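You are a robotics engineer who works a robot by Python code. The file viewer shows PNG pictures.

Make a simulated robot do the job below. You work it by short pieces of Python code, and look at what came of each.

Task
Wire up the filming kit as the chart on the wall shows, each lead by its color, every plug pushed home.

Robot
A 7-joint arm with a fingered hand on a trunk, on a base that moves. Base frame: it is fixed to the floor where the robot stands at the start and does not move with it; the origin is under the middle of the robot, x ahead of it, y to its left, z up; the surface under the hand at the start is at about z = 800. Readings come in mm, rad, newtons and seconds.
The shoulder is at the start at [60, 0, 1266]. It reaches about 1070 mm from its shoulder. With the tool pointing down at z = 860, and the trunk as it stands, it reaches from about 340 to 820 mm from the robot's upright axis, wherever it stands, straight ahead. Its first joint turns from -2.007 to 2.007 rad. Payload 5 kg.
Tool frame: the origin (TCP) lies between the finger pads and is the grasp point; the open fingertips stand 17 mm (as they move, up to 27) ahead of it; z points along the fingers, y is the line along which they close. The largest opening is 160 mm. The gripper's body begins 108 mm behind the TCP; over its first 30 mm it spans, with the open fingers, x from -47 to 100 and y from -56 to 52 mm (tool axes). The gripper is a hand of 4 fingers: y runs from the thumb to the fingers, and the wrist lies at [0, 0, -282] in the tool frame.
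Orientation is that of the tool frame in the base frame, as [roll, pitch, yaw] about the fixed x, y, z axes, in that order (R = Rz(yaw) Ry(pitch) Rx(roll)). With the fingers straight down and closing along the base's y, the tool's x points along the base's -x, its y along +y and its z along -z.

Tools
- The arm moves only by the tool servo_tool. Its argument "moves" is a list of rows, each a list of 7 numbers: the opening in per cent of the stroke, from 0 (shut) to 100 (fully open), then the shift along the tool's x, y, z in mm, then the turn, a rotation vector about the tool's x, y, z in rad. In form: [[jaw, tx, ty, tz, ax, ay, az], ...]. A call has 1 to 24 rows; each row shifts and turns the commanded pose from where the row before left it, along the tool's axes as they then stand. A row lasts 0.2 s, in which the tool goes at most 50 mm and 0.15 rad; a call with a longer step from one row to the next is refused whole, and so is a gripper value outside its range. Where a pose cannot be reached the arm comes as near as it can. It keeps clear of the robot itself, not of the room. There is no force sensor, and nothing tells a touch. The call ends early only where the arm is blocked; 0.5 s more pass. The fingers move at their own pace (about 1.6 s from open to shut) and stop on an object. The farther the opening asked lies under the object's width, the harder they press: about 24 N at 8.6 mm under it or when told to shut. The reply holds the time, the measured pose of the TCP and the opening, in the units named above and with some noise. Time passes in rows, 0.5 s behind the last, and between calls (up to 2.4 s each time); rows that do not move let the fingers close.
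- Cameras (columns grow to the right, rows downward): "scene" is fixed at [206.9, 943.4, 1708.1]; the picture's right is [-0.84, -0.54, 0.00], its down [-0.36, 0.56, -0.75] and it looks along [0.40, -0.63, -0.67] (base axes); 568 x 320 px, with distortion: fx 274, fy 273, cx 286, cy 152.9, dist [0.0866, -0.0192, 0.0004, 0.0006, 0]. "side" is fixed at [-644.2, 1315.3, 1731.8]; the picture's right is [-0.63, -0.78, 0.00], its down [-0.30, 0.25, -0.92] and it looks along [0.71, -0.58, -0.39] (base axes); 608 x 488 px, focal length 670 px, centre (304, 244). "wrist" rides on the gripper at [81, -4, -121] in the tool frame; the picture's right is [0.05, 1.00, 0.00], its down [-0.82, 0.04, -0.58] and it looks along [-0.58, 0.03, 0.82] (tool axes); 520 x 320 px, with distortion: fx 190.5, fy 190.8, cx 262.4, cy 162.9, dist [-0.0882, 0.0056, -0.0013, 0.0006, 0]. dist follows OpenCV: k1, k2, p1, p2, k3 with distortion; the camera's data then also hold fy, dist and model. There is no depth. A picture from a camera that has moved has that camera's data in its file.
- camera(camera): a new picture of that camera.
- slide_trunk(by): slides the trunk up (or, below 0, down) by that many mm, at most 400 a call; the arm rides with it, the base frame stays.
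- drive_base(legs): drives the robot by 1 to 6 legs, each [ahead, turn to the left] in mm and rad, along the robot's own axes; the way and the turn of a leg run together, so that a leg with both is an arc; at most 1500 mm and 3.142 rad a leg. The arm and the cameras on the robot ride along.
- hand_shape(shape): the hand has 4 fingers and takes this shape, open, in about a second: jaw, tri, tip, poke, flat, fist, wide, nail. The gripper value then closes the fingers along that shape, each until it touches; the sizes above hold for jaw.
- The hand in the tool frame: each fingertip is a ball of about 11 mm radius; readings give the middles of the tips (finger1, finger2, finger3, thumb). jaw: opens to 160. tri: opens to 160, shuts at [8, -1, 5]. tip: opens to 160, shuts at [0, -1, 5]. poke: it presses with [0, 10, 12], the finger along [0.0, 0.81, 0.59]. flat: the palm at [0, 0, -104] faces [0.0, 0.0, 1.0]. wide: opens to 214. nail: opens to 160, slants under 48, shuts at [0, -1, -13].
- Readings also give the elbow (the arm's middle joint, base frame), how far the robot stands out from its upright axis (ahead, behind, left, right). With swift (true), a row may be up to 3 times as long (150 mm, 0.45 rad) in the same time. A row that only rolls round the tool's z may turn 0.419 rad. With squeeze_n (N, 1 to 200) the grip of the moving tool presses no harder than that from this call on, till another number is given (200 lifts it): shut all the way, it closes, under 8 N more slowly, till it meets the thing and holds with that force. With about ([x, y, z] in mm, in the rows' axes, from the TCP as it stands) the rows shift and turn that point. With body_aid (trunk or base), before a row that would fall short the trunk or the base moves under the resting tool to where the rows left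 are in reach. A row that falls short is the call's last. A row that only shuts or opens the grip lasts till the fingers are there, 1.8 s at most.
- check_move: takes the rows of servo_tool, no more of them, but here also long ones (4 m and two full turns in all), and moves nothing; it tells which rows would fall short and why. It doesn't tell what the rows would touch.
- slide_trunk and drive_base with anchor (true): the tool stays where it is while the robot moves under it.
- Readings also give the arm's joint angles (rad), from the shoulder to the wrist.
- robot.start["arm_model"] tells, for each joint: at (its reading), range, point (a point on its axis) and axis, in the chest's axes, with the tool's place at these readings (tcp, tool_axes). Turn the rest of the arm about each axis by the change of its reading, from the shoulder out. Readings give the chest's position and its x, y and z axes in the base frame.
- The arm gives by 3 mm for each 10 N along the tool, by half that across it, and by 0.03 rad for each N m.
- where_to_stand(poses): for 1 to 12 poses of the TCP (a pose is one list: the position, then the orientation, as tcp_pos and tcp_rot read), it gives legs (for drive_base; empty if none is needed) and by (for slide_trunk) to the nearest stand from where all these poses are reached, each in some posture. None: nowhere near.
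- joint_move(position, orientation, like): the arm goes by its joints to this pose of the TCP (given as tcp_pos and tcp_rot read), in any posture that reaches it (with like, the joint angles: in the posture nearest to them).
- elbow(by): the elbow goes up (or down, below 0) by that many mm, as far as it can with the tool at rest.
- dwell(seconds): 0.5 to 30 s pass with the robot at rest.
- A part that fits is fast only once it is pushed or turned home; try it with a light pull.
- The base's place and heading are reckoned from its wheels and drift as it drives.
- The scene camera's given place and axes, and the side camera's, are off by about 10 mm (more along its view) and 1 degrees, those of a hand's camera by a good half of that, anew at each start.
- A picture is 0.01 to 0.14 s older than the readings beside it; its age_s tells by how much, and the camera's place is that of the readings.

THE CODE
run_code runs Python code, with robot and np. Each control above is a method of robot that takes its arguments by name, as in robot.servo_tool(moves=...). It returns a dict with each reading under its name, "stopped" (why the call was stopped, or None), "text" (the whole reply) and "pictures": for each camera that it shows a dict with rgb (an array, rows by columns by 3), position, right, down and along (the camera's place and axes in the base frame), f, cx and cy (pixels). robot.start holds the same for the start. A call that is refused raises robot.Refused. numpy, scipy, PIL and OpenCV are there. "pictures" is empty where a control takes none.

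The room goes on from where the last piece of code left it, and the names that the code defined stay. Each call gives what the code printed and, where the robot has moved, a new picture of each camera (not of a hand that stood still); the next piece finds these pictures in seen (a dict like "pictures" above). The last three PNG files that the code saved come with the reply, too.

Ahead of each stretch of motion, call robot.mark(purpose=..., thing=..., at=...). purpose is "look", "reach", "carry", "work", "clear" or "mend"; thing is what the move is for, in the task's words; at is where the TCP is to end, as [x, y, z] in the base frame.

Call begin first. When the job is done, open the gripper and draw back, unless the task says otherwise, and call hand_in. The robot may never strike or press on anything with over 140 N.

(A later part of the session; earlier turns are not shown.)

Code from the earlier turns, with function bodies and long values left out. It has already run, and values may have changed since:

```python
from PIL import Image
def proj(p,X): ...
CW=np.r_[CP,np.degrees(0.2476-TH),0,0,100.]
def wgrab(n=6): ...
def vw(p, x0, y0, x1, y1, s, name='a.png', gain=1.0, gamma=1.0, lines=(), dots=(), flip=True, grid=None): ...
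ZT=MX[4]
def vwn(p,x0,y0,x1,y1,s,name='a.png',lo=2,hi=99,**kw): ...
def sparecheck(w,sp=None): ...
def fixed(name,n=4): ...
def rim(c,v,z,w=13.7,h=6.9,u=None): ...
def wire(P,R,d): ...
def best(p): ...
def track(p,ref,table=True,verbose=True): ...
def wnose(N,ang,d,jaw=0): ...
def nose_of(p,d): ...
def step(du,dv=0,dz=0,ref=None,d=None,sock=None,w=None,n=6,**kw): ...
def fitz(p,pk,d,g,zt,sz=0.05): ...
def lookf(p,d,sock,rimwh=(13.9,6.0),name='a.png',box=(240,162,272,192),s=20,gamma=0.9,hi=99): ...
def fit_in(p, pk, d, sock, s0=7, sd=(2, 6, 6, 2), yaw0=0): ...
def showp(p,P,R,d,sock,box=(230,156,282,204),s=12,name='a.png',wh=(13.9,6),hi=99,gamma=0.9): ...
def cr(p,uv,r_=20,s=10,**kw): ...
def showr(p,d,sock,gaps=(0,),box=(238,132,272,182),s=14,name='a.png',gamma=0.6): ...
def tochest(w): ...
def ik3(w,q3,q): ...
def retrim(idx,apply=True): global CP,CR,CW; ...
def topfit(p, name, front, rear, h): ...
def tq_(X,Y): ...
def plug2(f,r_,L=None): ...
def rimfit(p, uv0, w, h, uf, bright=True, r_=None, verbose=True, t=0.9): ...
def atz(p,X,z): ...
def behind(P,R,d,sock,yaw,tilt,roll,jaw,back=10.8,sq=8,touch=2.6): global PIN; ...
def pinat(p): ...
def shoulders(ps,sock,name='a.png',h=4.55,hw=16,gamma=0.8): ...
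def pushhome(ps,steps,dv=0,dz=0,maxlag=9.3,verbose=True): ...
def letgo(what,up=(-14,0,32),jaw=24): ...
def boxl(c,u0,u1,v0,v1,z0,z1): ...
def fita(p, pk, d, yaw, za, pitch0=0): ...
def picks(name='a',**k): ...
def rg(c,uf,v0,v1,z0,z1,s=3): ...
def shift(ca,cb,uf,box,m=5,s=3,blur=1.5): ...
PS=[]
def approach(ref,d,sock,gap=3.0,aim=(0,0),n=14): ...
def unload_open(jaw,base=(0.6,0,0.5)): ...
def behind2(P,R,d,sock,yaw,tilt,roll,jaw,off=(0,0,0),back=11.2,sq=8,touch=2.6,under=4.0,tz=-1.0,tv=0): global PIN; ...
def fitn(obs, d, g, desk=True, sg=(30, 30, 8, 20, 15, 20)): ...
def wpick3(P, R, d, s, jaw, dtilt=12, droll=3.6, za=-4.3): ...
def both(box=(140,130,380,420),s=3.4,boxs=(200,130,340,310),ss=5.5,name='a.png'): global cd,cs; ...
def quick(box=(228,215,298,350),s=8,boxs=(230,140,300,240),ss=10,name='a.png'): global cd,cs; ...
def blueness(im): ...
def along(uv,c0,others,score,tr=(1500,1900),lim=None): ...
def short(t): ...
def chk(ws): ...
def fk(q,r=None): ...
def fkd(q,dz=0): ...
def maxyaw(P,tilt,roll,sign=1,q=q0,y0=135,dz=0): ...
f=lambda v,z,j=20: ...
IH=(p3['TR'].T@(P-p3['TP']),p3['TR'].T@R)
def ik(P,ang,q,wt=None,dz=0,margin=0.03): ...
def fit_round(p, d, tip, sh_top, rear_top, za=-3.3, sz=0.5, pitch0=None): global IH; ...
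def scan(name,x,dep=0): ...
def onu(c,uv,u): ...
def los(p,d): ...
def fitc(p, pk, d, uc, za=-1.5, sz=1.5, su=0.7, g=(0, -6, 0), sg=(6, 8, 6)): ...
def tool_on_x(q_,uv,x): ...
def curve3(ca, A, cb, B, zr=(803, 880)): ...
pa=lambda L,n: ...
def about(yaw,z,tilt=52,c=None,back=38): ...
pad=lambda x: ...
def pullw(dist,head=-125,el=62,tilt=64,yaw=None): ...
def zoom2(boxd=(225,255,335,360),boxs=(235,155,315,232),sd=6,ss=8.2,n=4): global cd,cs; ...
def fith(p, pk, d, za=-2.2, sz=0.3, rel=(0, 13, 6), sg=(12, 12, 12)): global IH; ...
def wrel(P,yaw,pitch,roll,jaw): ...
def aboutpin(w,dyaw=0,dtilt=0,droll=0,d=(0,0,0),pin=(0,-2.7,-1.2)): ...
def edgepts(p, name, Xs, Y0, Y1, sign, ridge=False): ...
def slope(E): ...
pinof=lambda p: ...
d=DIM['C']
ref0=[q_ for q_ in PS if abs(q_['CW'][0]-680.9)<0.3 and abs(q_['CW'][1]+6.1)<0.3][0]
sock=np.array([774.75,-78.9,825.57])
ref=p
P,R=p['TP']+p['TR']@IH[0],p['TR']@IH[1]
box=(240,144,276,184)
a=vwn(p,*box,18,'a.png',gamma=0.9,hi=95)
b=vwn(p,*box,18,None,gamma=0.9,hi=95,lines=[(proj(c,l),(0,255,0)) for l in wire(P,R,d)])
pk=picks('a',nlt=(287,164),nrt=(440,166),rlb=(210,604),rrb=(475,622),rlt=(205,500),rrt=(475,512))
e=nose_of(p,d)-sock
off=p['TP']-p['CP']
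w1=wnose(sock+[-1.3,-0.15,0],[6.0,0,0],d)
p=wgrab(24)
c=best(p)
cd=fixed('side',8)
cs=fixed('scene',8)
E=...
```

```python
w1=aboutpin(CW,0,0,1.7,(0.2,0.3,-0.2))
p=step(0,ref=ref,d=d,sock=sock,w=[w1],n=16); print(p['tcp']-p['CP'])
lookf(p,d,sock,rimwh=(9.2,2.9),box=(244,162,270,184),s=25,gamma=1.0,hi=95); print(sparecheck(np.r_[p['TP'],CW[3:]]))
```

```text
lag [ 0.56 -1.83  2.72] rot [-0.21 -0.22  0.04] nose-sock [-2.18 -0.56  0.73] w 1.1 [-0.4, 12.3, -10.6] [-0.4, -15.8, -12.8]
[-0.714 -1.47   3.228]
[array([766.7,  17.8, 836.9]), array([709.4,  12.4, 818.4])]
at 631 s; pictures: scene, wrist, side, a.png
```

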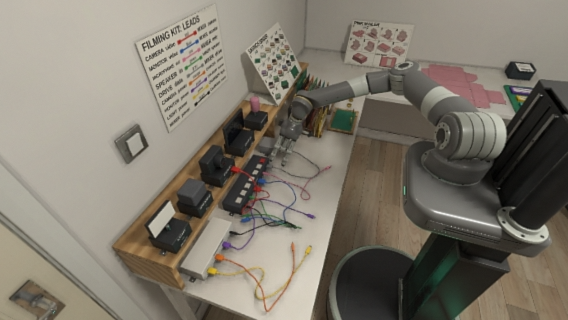

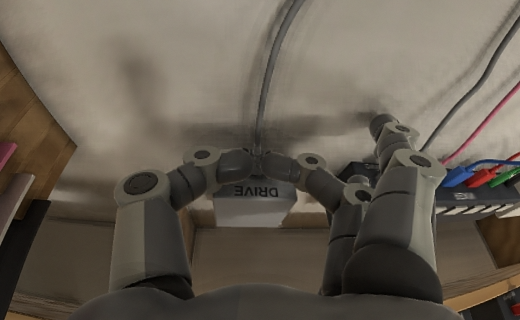

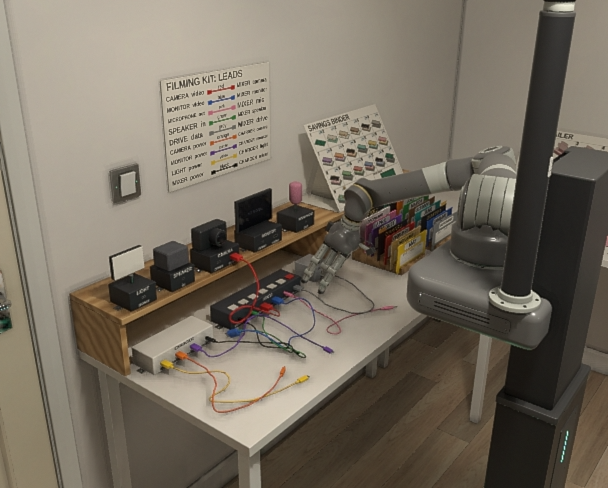

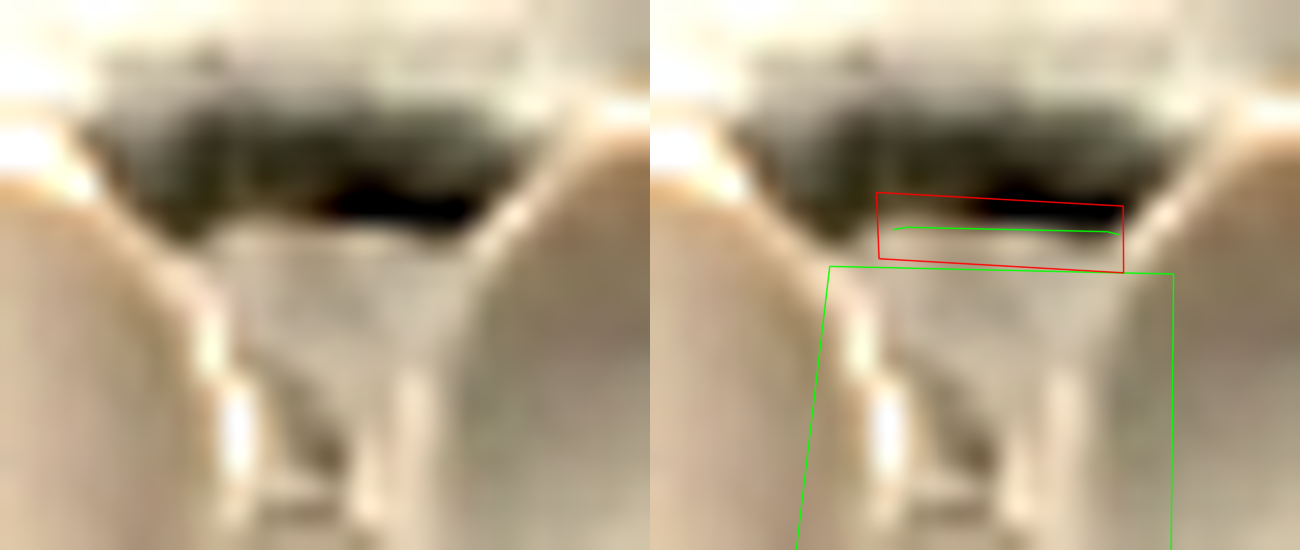

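```python
pc=p
p=step(0,ref=ref,d=d,sock=sock,w=[CW+np.r_[-2.5,0,0,0,0,0,0],CW+np.r_[-6,-0.3,0,0,0,0,0]],n=24); print(p['tcp']-p['CP'],pinof(pc),pinof(p))
c=best(p)
Image.fromarray(np.hstack([vw(q_,244,162,270,184,25,'a.png',gamma=1.0) for q_ in (pc,p)])).save('b.png')
Image.fromarray(np.hstack([vwn(q_,244,162,270,184,25,'a.png',gamma=1.0,hi=95) for q_ in (pc,p)])).save('a.png')
np.set_printoptions(linewidth=200)
for q_ in (pc,p): print(q_['img'].mean(2)[179:169:-1,264:249:-1].round().astype(int))
```

```text
lag [ 1.98 -1.02  1.25] rot [-0.15 -0.24  0.12] nose-sock [-6.77 -0.01 -0.74] w 0.7 [-0.4, 12.3, -10.6] [-0.4, -15.8, -12.8]
[ 2.04  -1.437 -0.172] [747.54 -82.19 826.24] [742.96 -81.67 824.77]
[[40 39 36 32 33 33 35 35 34 33 36 35 35 37 41]
 [36 34 30 27 28 28 28 27 27 29 29 29 30 32 35]
 [32 31 27 26 28 25 26 25 24 25 26 27 29 30 29]
 [31 30 27 25 28 26 27 26 23 20 21 25 26 26 27]
 [33 27 26 27 31 32 29 26 21 16 16 17 15 19 33]
 [44 35 29 36 42 41 39 38 38 41 39 34 30 35 46]
 [42 44 43 40 42 42 40 38 39 41 41 41 40 42 43]
 [39 44 47 45 43 42 40 39 39 40 42 42 43 43 38]
 [37 39 44 49 43 42 40 40 39 40 42 43 44 42 36]
 [37 37 42 51 42 42 41 41 41 41 42 43 42 39 35]]
[[49 47 45 42 38 18 13 12 11 10 11 14 17 18 22]
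 [48 46 43 41 39 12  6  4  2  4  4  6 11 14 19]
 [47 47 44 42 40 23 18 16 14 14 16 18 20 22 25]
 [44 43 42 41 43 39 37 34 33 30 31 33 33 32 31]
 [40 37 36 37 46 48 48 49 49 43 37 38 36 32 33]
 [46 41 38 44 45 45 47 49 50 45 43 44 44 45 48]
 [44 50 53 50 48 49 48 47 47 48 49 49 48 46 43]
 [41 47 53 53 50 50 48 47 47 48 50 49 48 44 39]
 [38 41 47 53 50 51 49 48 48 48 50 50 47 42 36]
 [38 37 42 51 48 49 49 50 49 50 49 51 47 39 36]]
at 632 s; pictures: scene, wrist, side, b.png, a.png
```

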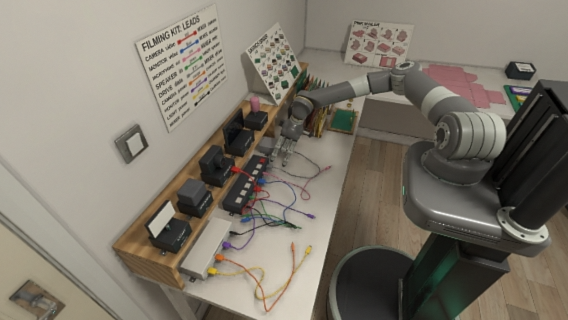

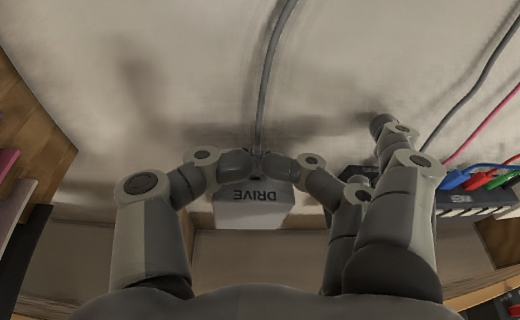

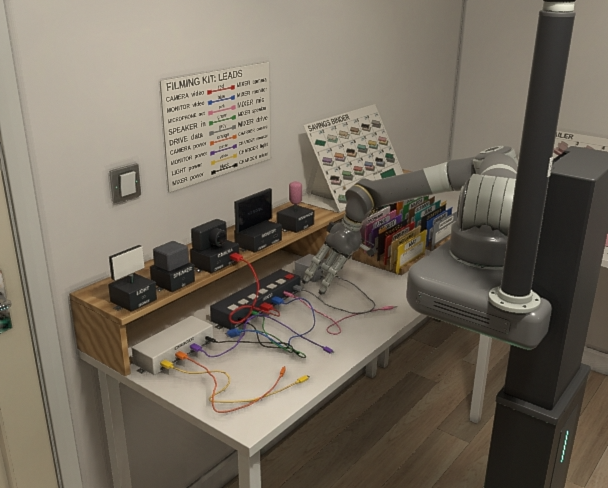

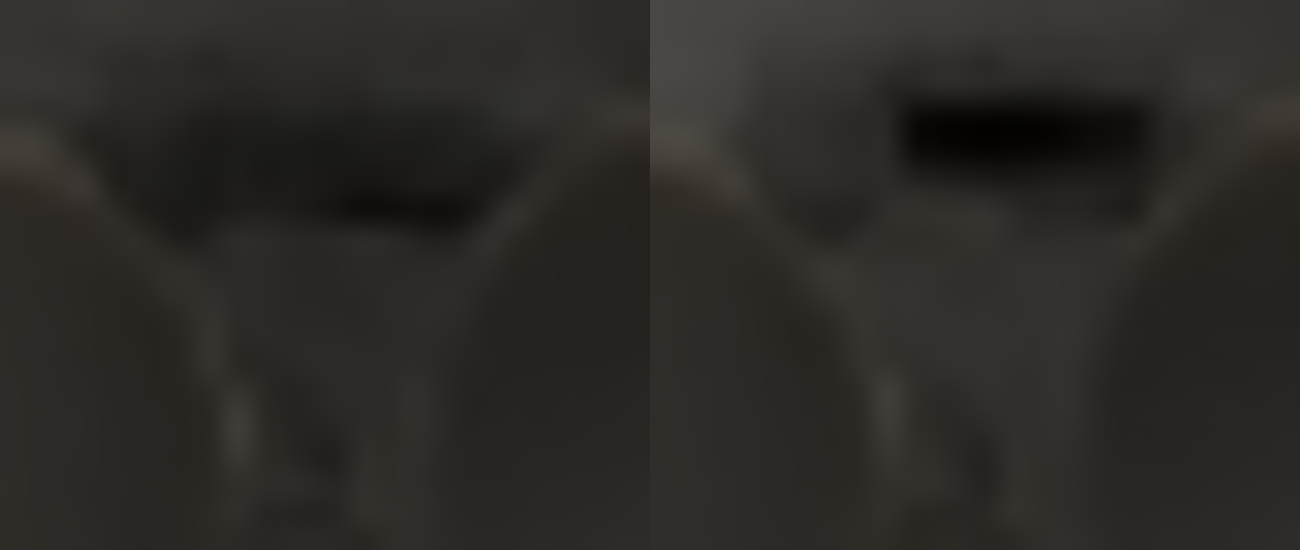

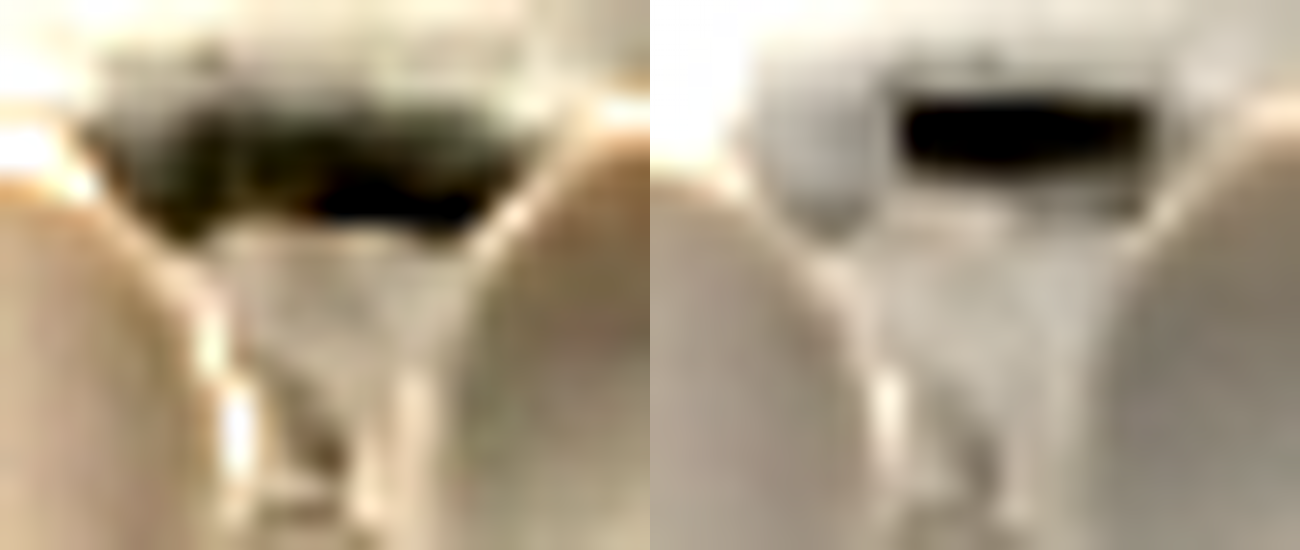

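```python
vwn(p,240,144,276,184,18,'b.png',gamma=0.9,hi=95)
pk=picks('b',rlb=(210,606),rrb=(475,622),rlt=(205,502),rrt=(475,514)); pk.update(nlt=np.array([259.9,175.15]),nrt=np.array([251.7,174.85]))
for za in (-1.2,0,0.6):
    y=fith(p,pk,d,za=za,rel=(0,17,3),sg=(3,3,1.0)); print('  contact',(nose_of(pc,d)-sock).round(2),'now',(nose_of(p,d)-sock).round(2))
c=best(p); P,R=p['TP']+p['TR']@IH[0],p['TR']@IH[1]; box=(240,144,276,184)
Image.fromarray(np.hstack([vwn(p,*box,18,None,gamma=0.9,hi=95),vwn(p,*box,18,None,gamma=0.9,hi=95,lines=[(proj(c,l),(0,255,0)) for l in wire(P,R,d)]+[(rim(c,sock[1],sock[2],9.2,2.9,u=sock[0]),(255,0,0))])])).save('b.png')
```

```text
shoulder [-18.18  -2.38   4.47] nose [-24.1   -2.33   6.31] hand ang [-0.5 17.3  2.2] cost 3.0 fat -0.27 [ 0.7 -0.9  0.1  1.   0.3 -0.6 -0.7  0.5 -1.1 -0.3  0.6  0.3]
  contact [-2.18 -0.12  1.44] now [-6.76  0.43 -0.02]
shoulder [-19.21  -2.39   5.81] nose [-25.15  -2.34   7.61] hand ang [-0.5 16.8  2.2] cost 2.8 fat -0.15 [ 0.7 -0.7  0.1  1.2  0.2 -0.8 -0.6  0.4 -1.  -0.3  0.5  0.2]
  contact [-0.78  0.1   0.56] now [-5.37  0.65 -0.9 ]
shoulder [-19.72  -2.39   6.48] nose [-25.66  -2.34   8.25] hand ang [-0.5 16.6  2.2] cost 2.8 fat -0.09 [ 0.7 -0.6  0.2  1.3  0.2 -0.9 -0.6  0.3 -0.9 -0.4  0.4  0.2]
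  contact [-0.09  0.21  0.12] now [-4.68  0.76 -1.34]
at 632 s; pictures: b.png
```

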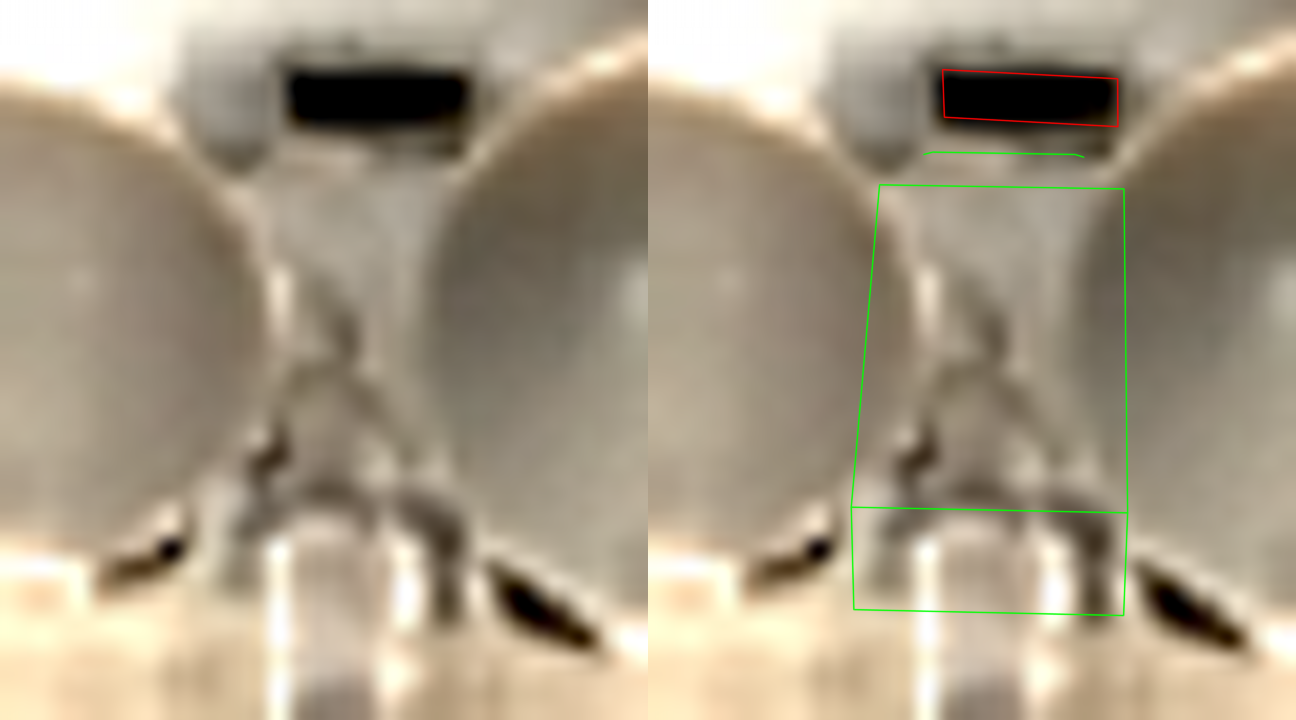

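```python
off=p['TP']-p['CP']
w1=wnose(sock+[-0.3,0,0],[5.3,0.3,0.8],d); w1[:3]-=off; print(w1,sparecheck(w1+np.r_[off,0,0,0,0]))
ps=[]
p=step(0,ref=ref,d=d,sock=sock,w=[w1-np.r_[2.6,0.2,0,0,0,0,0],w1-np.r_[1.5,0.1,0,0,0,0,0],w1],n=12); ps.append(p)
e=nose_of(p,d)-sock
p=step(2.2,-0.5*e[1]+0.15,-0.5*e[2],ref,d,sock,n=12); ps.append(p)
if (p['TP']-p['CP'])[0]>-0.8:
    p=step(2.2,0.2,0,ref,d,sock,n=12); ps.append(p)
Image.fromarray(np.hstack([vwn(q_,242,144,274,184,13,None,gamma=1.0,hi=95) for q_ in ps])).save('a.png')
```

```text
[745.423 -77.859 824.884   4.851  16.882   2.98    0.   ] [array([769.3,  18. , 835. ]), array([711.3,  13.7, 818.4])]
lag [ 0.34 -1.44  1.23] rot [-0.01 -0.16  0.26] nose-sock [-1.94 -0.3   0.06] w 0.7 [-0.4, 12.3, -10.6] [-0.4, -15.8, -12.8]
lag [-1.42 -1.89  1.48] rot [-0.1  -0.04  0.53] nose-sock [-1.5  -0.32  0.22] w 0.7 [-0.4, 12.3, -10.6] [-0.4, -15.8, -12.8]
at 633 s; pictures: scene, wrist, side, a.png
```

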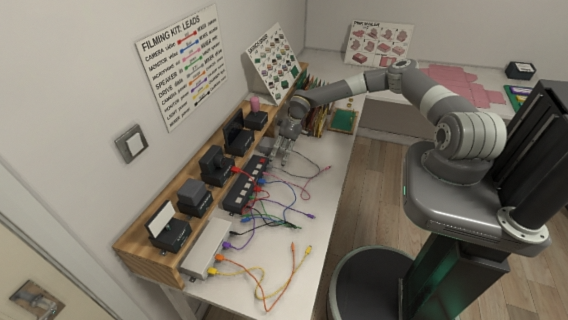

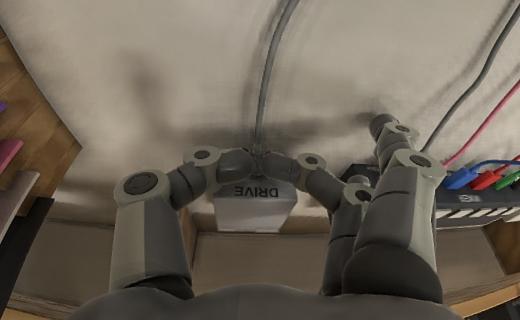

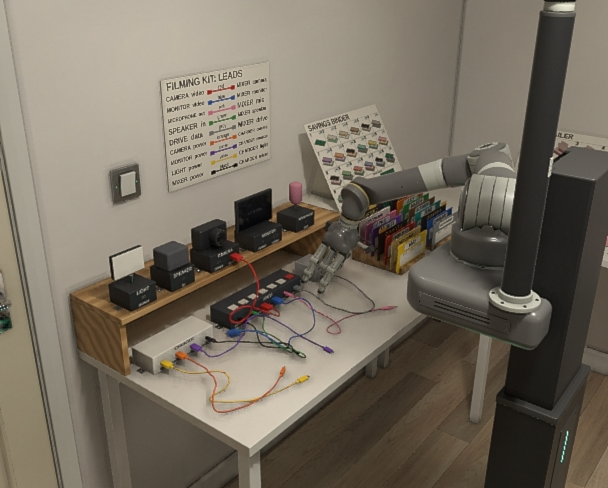

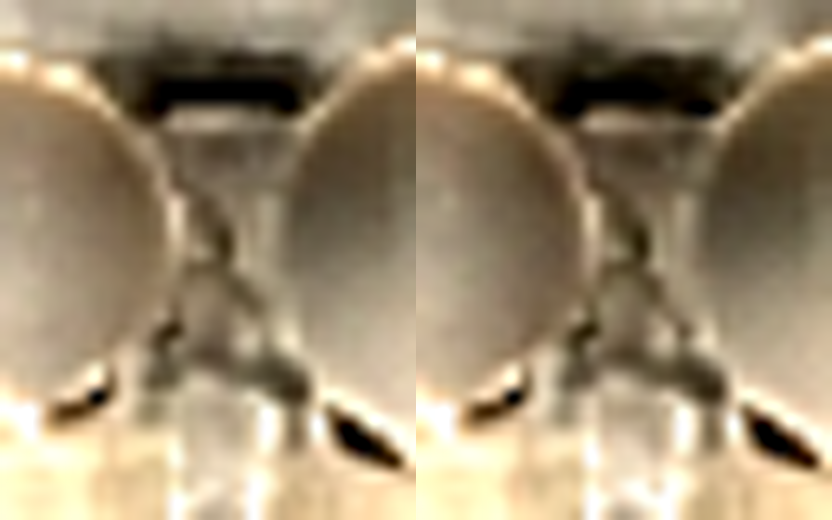

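```python
off=np.array([1.98,-1.02,1.25])
w1=wnose(sock+[-1.5,0,0],[8.4,0.3,0.8],d); w1[:3]-=off; print(w1,sparecheck(w1+np.r_[off,0,0,0,0]))
ps=[]
p=step(0,ref=ref,d=d,sock=sock,w=[(CW+w1)/2-np.r_[1,0,0,0,0,0,0],w1],n=12); ps.append(p)
e=nose_of(p,d)-sock
p=step(2.4,-e[1]-0.1,-e[2],ref,d,sock,n=12); ps.append(p)
if (p['TP']-p['CP'])[0]>-0.2:
    p=step(2.0,0.3,0,ref,d,sock,n=12); ps.append(p)
Image.fromarray(np.hstack([vwn(q_,242,144,274,184,13,None,gamma=1.0,hi=95) for q_ in ps])).save('a.png')
```

```text
[744.257 -79.32  824.883   7.951  16.882   2.98    0.   ] [array([763.2,  19. , 835.8]), array([705.2,  10.2, 818.4])]
lag [ 1.81 -1.    2.14] rot [-0.04  0.19  0.06] nose-sock [-1.67  0.04  0.81] w 0.2 [0.0, 12.0, -9.6] [-0.4, -15.8, -12.8]
lag [-0.15 -1.31  2.15] rot [-0.04  0.27  0.03] nose-sock [-1.24 -0.42 -0.03] w 0.2 [0.1, 12.2, -9.9] [-0.2, -15.1, -14.5]
lag [-1.41 -1.24  1.68] rot [0.   0.15 0.02] nose-sock [-0.5  -0.06 -0.45] w 0.2 [0.1, 12.2, -9.9] [-0.2, -15.1, -14.5]
at 635 s; pictures: scene, wrist, side, a.png
```

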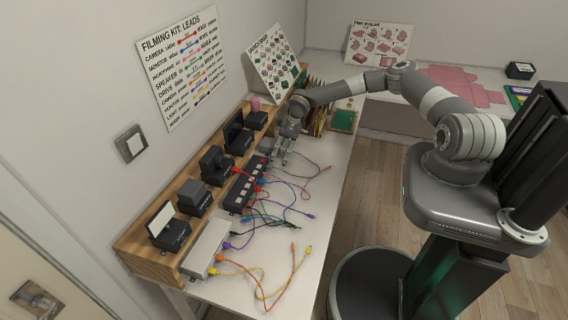

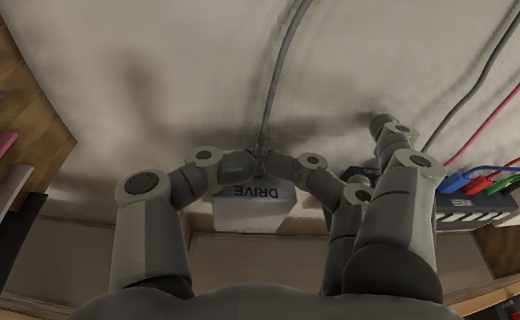

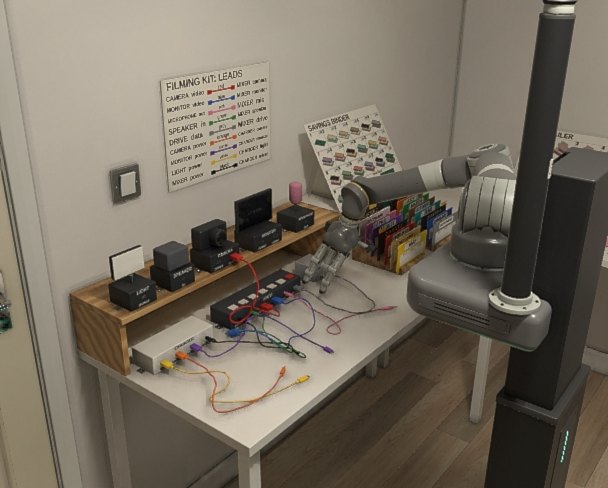

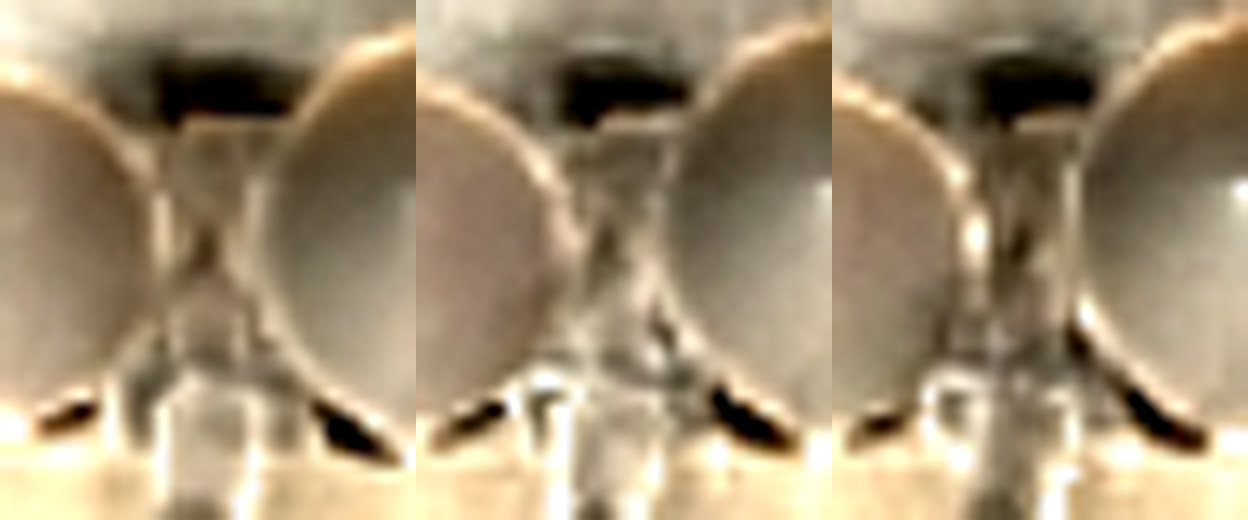

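```python
p=wgrab(32); track(p,ref); PS.append(p); c=best(p)
P,R=p['TP']+p['TR']@IH[0],p['TR']@IH[1]; box=(240,144,276,184)
Image.fromarray(np.hstack([vwn(p,*box,18,'a.png',gamma=0.8,hi=93),vwn(p,*box,18,None,gamma=0.8,hi=93,lines=[(proj(c,l),(0,255,0)) for l in wire(P,R,d)]+[(rim(c,sock[1],sock[2],9.2,2.9,u=sock[0]),(255,0,0))])])).save('a.png')
print(p['img'].mean(2)[180:168:-1,264:247:-1].round().astype(int))
cd=fixed('side',8); cs=fixed('scene',8)
vwn(cd,295,240,355,290,16,'b.png',flip=False,gamma=0.6);
```

```text
track [-1.44 -1.25  1.69] [-0.    0.15  0.02] sd [0.38 0.12 0.24] n 11 1 res 0.11
[[41 42 45 46 46 45 40 38 38 36 37 43 47 50 51 49 59]
 [41 39 38 35 32 31 32 34 35 34 38 40 44 46 47 55 50]
 [39 35 31 28 30 29 29 29 28 31 33 37 44 50 51 48 42]
 [39 35 29 26 21 21 21 19 20 23 26 36 46 51 48 40 38]
 [40 37 31 26 10 14 16 17 19 22 24 37 46 46 40 36 38]
 [38 35 31 27 15 26 30 32 34 35 35 42 43 39 37 37 37]
 [39 36 32 33 28 41 44 43 43 42 41 42 39 36 36 36 36]
 [41 40 38 36 35 37 38 38 39 38 43 40 37 36 36 37 37]
 [46 42 39 36 35 34 35 36 37 37 42 38 36 35 36 37 37]
 [55 46 37 36 34 35 35 35 38 43 40 36 35 35 37 37 37]
 [62 51 37 37 36 38 36 35 41 50 37 35 35 36 37 38 38]
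 [53 47 37 38 39 39 36 35 41 51 37 36 36 37 38 39 40]]
at 635 s; pictures: a.png, b.png
```

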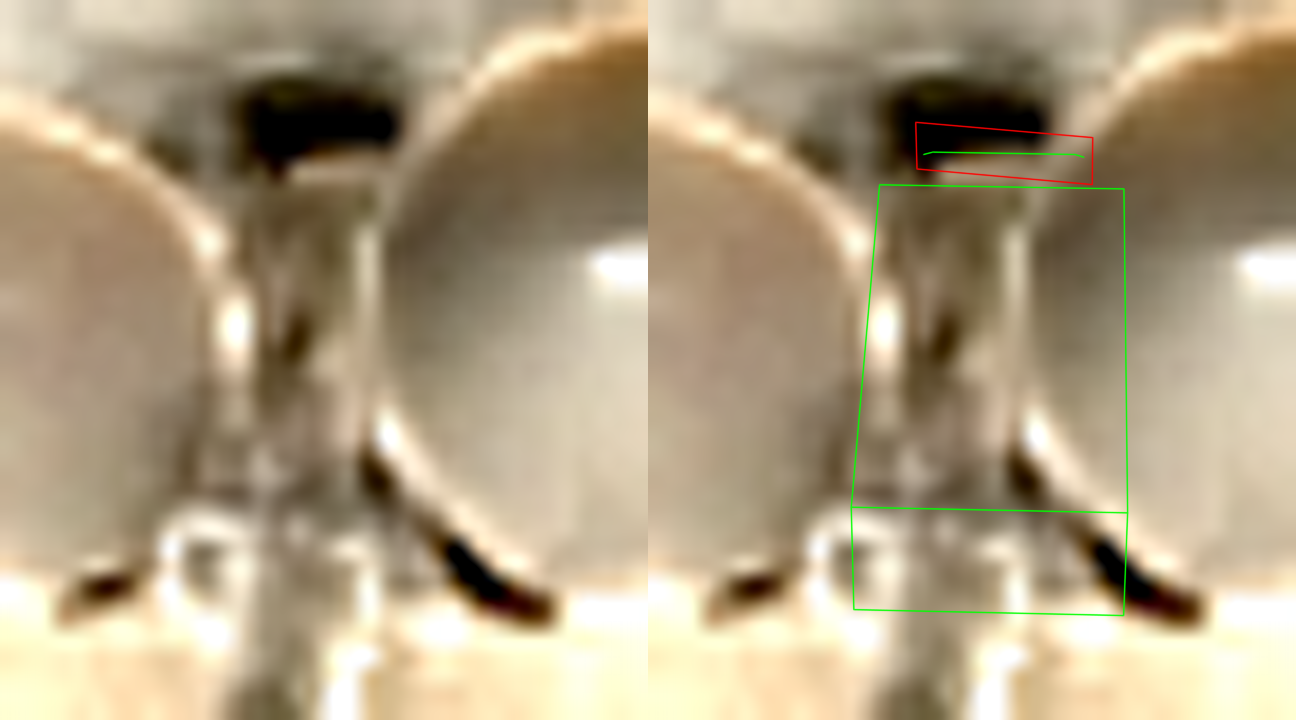

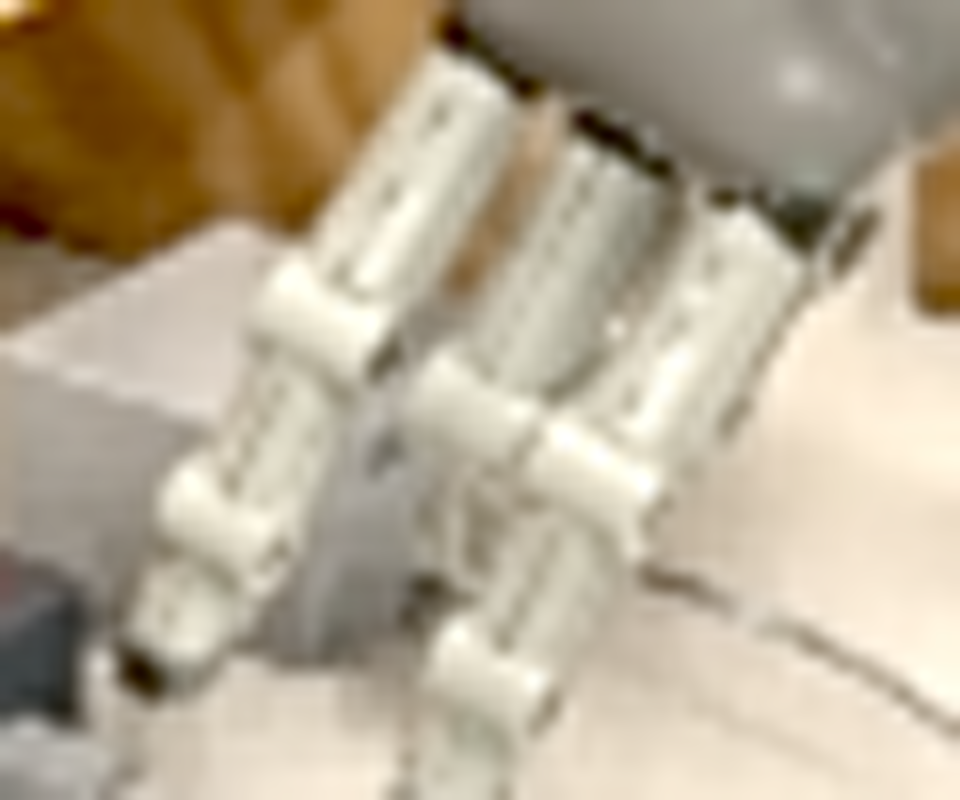

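```python
pc2=p
p=step(0,ref=ref,d=d,sock=sock,w=[aboutpin(CW,0,0,1,(-3,0,0)),aboutpin(CW,0,0,5,(-6.5,-0.3,0.6))],n=32,squeeze=17); c=best(p)
P,R=p['TP']+p['TR']@IH[0],p['TR']@IH[1]; box=(240,144,276,184)
Image.fromarray(np.hstack([vwn(p,*box,18,'a.png',gamma=0.8,hi=93),vwn(p,*box,18,None,gamma=0.8,hi=93,lines=[(proj(c,l),(0,255,0)) for l in wire(P,R,d)]+[(rim(c,sock[1],sock[2],9.2,2.9,u=sock[0]),(255,0,0))])])).save('a.png')
print(p['img'].mean(2)[180:168:-1,264:247:-1].round().astype(int))
```

```text
lag [ 1.26 -1.85  2.47] rot [-0.12  0.05  0.05] nose-sock [-4.34 -0.82  1.03] w 0.2 [0.1, 12.2, -9.9] [-0.2, -15.1, -14.5]
[[45 44 44 45 47 41 39 40 42 41 42 44 46 47 46 45 56]
 [44 40 37 36 36 34 36 38 38 36 38 40 42 44 47 58 56]
 [43 39 35 33 33 30 31 33 34 33 36 37 39 46 54 54 48]
 [43 40 34 29 19 18 19 19 21 23 24 27 36 46 53 46 42]
 [44 41 33 24  5 10 12 15 18 20 19 23 36 45 45 41 40]
 [42 37 32 27  9 25 33 39 42 44 40 40 44 43 41 39 39]
 [41 39 35 37 33 44 48 47 44 41 38 42 42 39 38 37 38]
 [46 45 43 39 44 41 40 38 36 35 36 38 38 37 36 37 37]
 [52 47 43 38 40 38 36 35 34 34 40 38 36 35 35 35 36]
 [55 49 42 38 35 36 37 35 35 38 44 38 34 34 34 36 37]
 [56 52 43 40 37 39 39 37 38 44 42 36 34 35 34 35 37]
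 [46 45 43 42 39 40 37 35 41 51 40 35 34 35 35 36 37]]
at 636 s; pictures: scene, wrist, side, a.png
```

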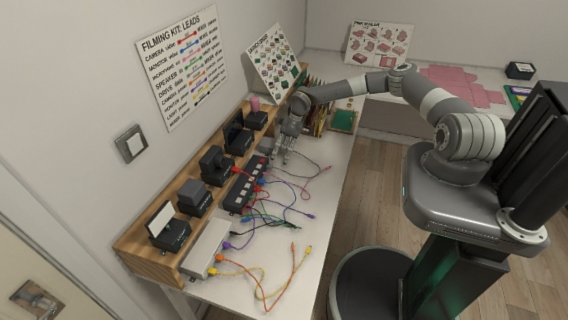

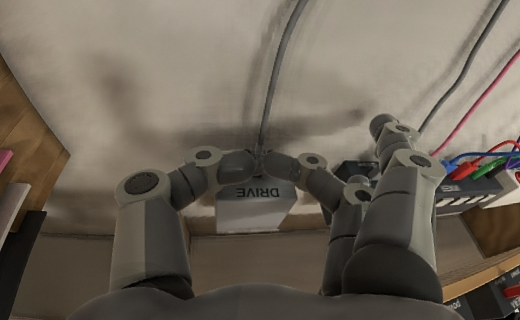

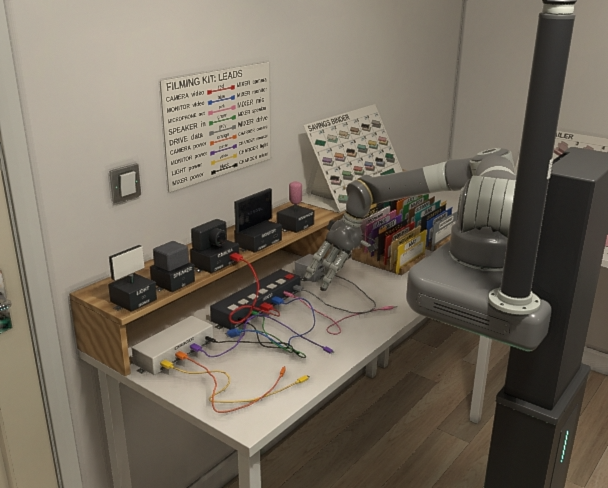

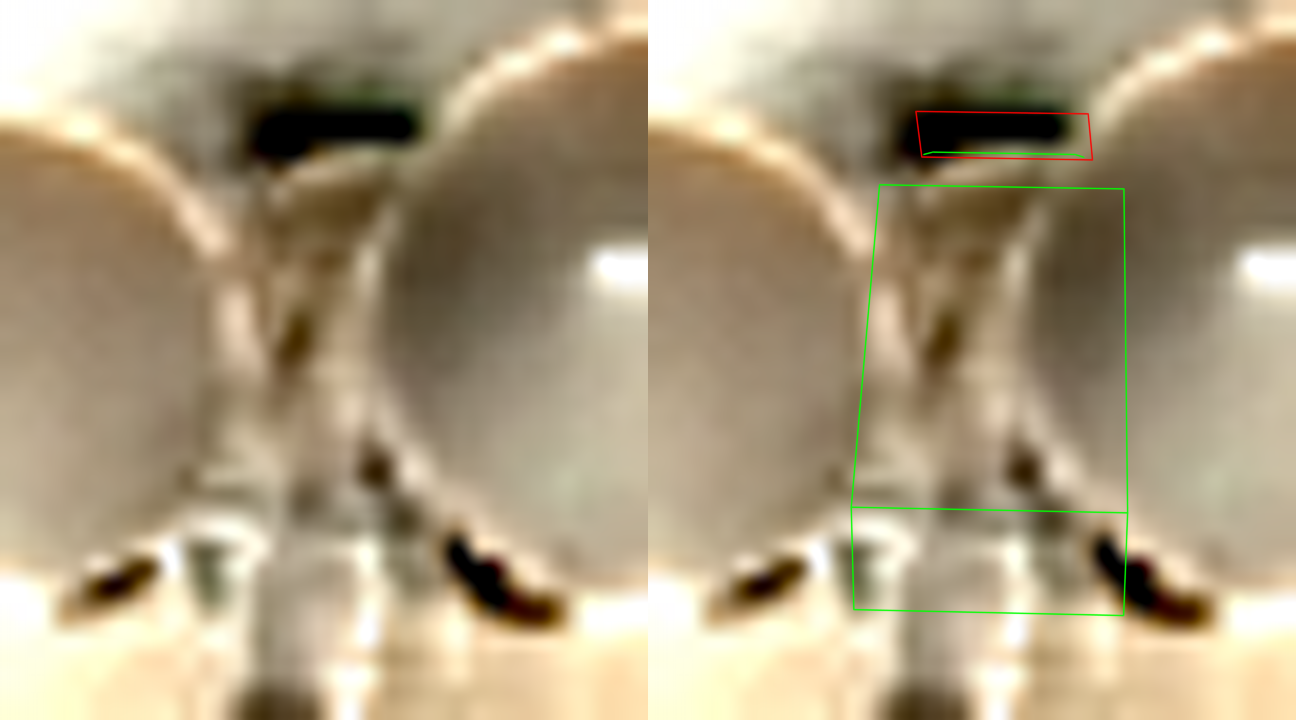

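```python
pk=picks('a',rlb=(180,612),rrb=(440,597),rlt=(176,510),rrt=(438,497),nlt=(278,172),nrt=(418,150))
y=fith(p,pk,d,za=1.6,rel=(2,18,9),sg=(4,3,3.0)); print('contact',(nose_of(pc2,d)-sock).round(2),'now',(nose_of(p,d)-sock).round(2))
c=best(p); P,R=p['TP']+p['TR']@IH[0],p['TR']@IH[1]; box=(240,144,276,184)
Image.fromarray(np.hstack([vwn(p,*box,18,'a.png',gamma=0.8,hi=93),vwn(p,*box,18,None,gamma=0.8,hi=93,lines=[(proj(c,l),(0,255,0)) for l in wire(P,R,d)]+[(rim(c,sock[1],sock[2],9.2,2.9,u=sock[0]),(255,0,0))])])).save('a.png')
```

```text
shoulder [-20.67  -1.84   8.2 ] nose [-26.58  -2.01  10.07] hand ang [ 1.6 17.9  8.5] cost 4.8 fat -0.19 [-1.1  0.2 -1.2 -0.6  1.4  0.3  0.6  0.1 -0.2  1.3  0.5 -1.3]
contact [ 0.81  0.52 -1.9 ] now [-3.02 -0.1  -0.39]
at 636 s; pictures: a.png
```

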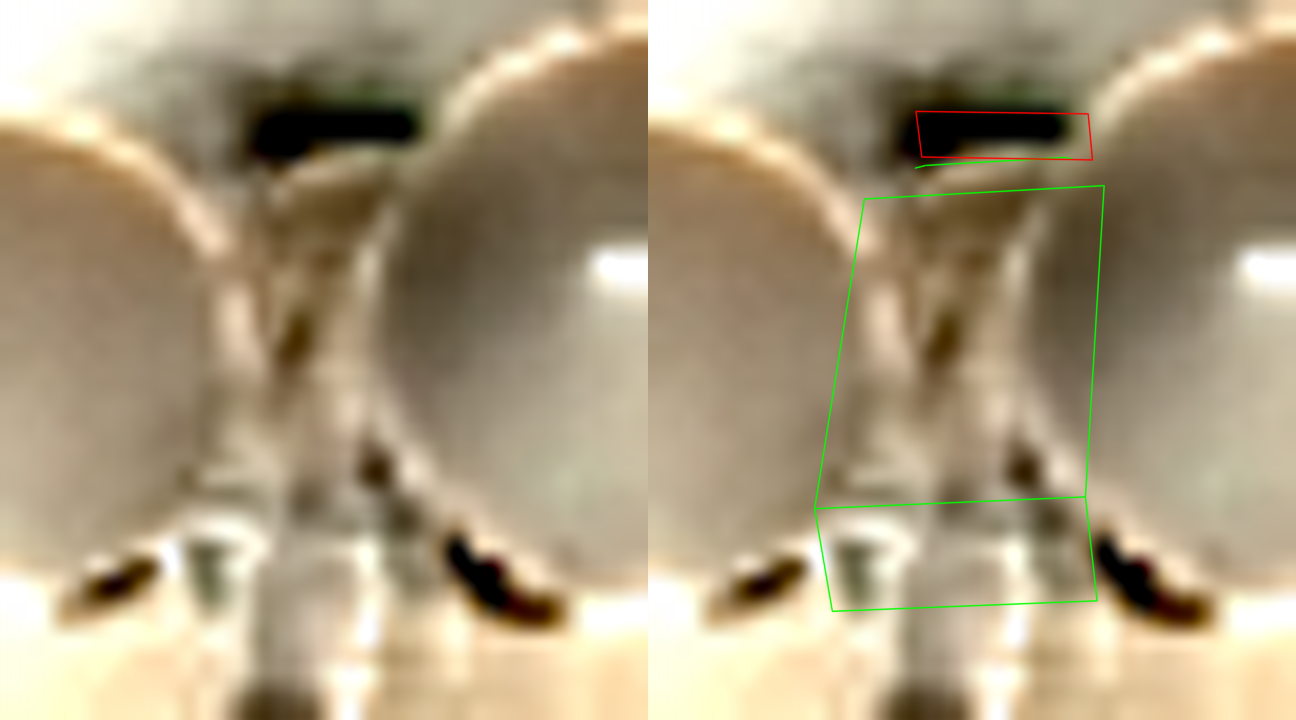

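```python
off=p['TP']-p['CP']
w1=wnose(sock+[-1.3,-0.1,0.1],[6.5,0,1.0],d); w1[:3]-=off; print(w1,sparecheck(w1+np.r_[off,0,0,0,0]))
ps=[]
p=step(0,ref=ref,d=d,sock=sock,w=[w1],n=12); ps.append(p)
e=nose_of(p,d)-sock
p=step(2.0,-e[1],-e[2]*0.8,ref,d,sock,n=12); ps.append(p)
Image.fromarray(np.hstack([vwn(q_,242,144,274,184,16,None,gamma=0.9,hi=95) for q_ in ps])).save('a.png')
```

```text
[743.84  -79.434 824.925   8.133  17.913   9.507   0.   ] [array([761.9,  16.3, 848.5]), array([704. ,   9.5, 830. ])]
lag [ 1.5  -1.82  3.02] rot [ 0.02 -0.19 -0.01] nose-sock [-1.05 -0.08  0.74] w 0.0 [-0.8, 11.7, -10.0] [-0.1, -16.7, -13.6]
lag [ 0.54 -1.89  3.02] rot [ 0.06 -0.2  -0.06] nose-sock [-0.02 -0.09  0.16] w 0.8 [0.1, 11.0, -10.7] [0.1, -16.8, -12.0]
at 637 s; pictures: scene, wrist, side, a.png
```

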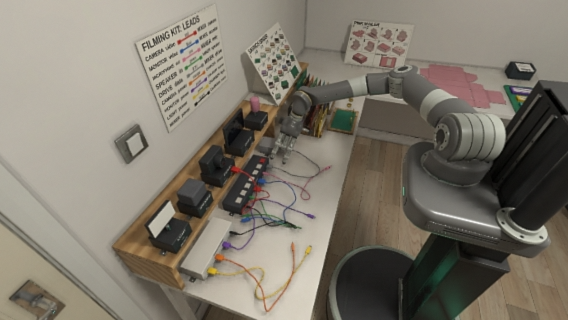

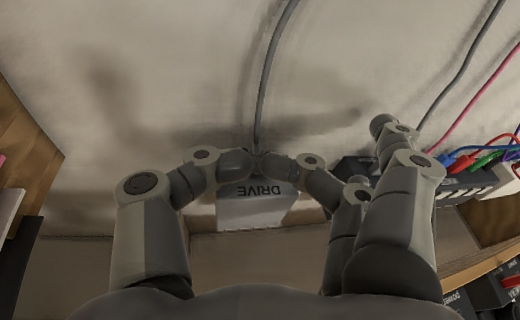

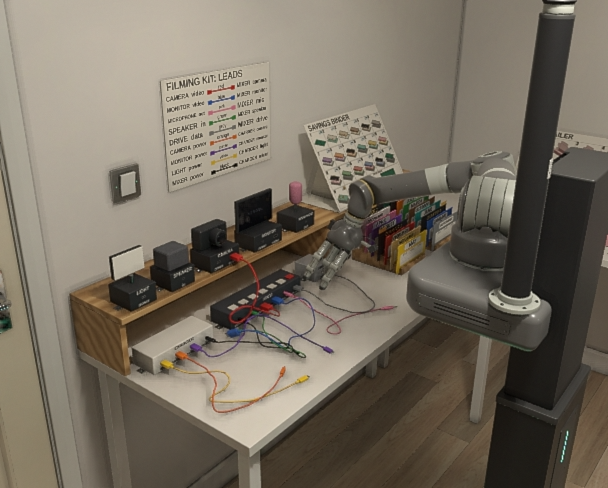

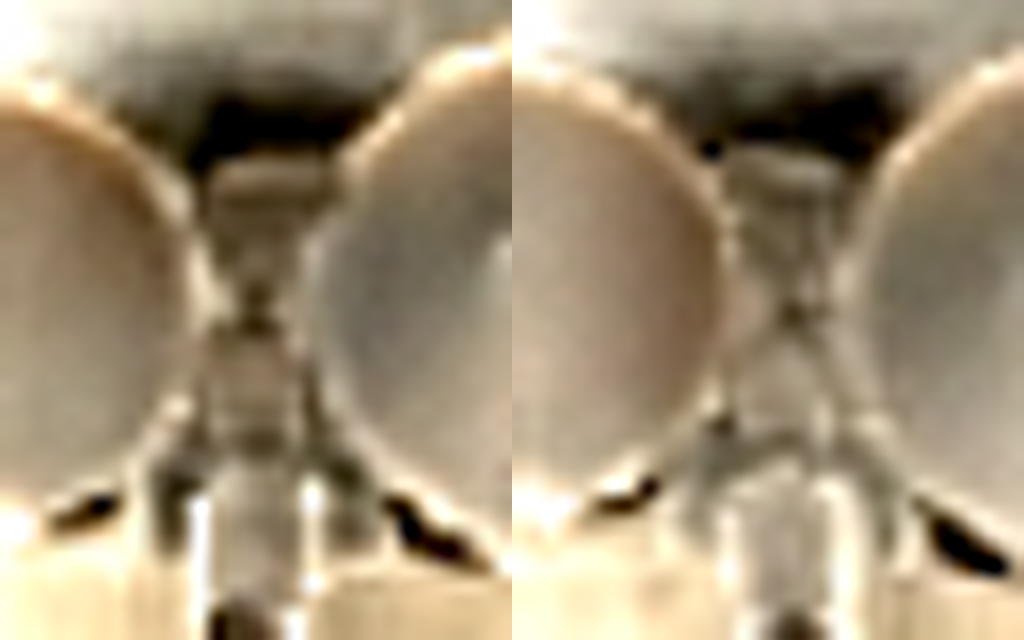

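```python
p=wgrab(32); track(p,ref); PS.append(p); c=best(p)
P,R=p['TP']+p['TR']@IH[0],p['TR']@IH[1]; box=(240,144,276,184)
Image.fromarray(np.hstack([vwn(p,*box,18,'a.png',gamma=0.8,hi=93),vwn(p,*box,18,None,gamma=0.8,hi=93,lines=[(proj(c,l),(0,255,0)) for l in wire(P,R,d)]+[(rim(c,sock[1],sock[2],9.2,2.9,u=sock[0]),(255,0,0))])])).save('a.png')
print(p['img'].mean(2)[180:168:-1,264:247:-1].round().astype(int))
Image.fromarray(np.hstack([vw(q_,205,130,315,200,6,None,gamma=0.6) for q_ in (pc,p)])).save('b.png')
```

```text
track [ 0.56 -1.88  3.  ] [ 0.06 -0.2  -0.06] sd [0.39 0.15 0.26] n 10 1 res 0.14
[[46 44 42 41 40 40 41 41 40 40 40 42 44 44 44 44 47]
 [42 41 38 34 35 35 37 37 36 36 39 37 36 36 36 38 44]
 [36 36 34 31 31 34 35 34 31 30 32 30 27 27 31 37 42]
 [35 31 31 31 29 30 31 29 26 25 25 23 22 23 28 33 40]
 [38 31 30 30 27 26 25 25 25 23 22 21 22 24 25 32 43]
 [43 37 31 28 27 24 23 24 24 22 22 21 24 26 28 41 54]
 [43 42 33 21 33 35 37 35 32 31 27 17 17 26 41 58 50]
 [39 43 43 40 37 36 37 41 43 43 41 33 27 34 49 50 44]
 [38 39 44 48 36 35 34 36 38 38 40 35 33 39 48 44 42]
 [37 36 39 45 39 36 34 32 32 32 35 33 37 43 45 42 41]
 [38 36 36 40 47 40 36 34 35 33 37 34 40 45 43 41 40]
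 [38 36 34 36 43 36 35 37 36 35 39 36 41 45 41 39 39]]
at 637 s; pictures: a.png, b.png
```

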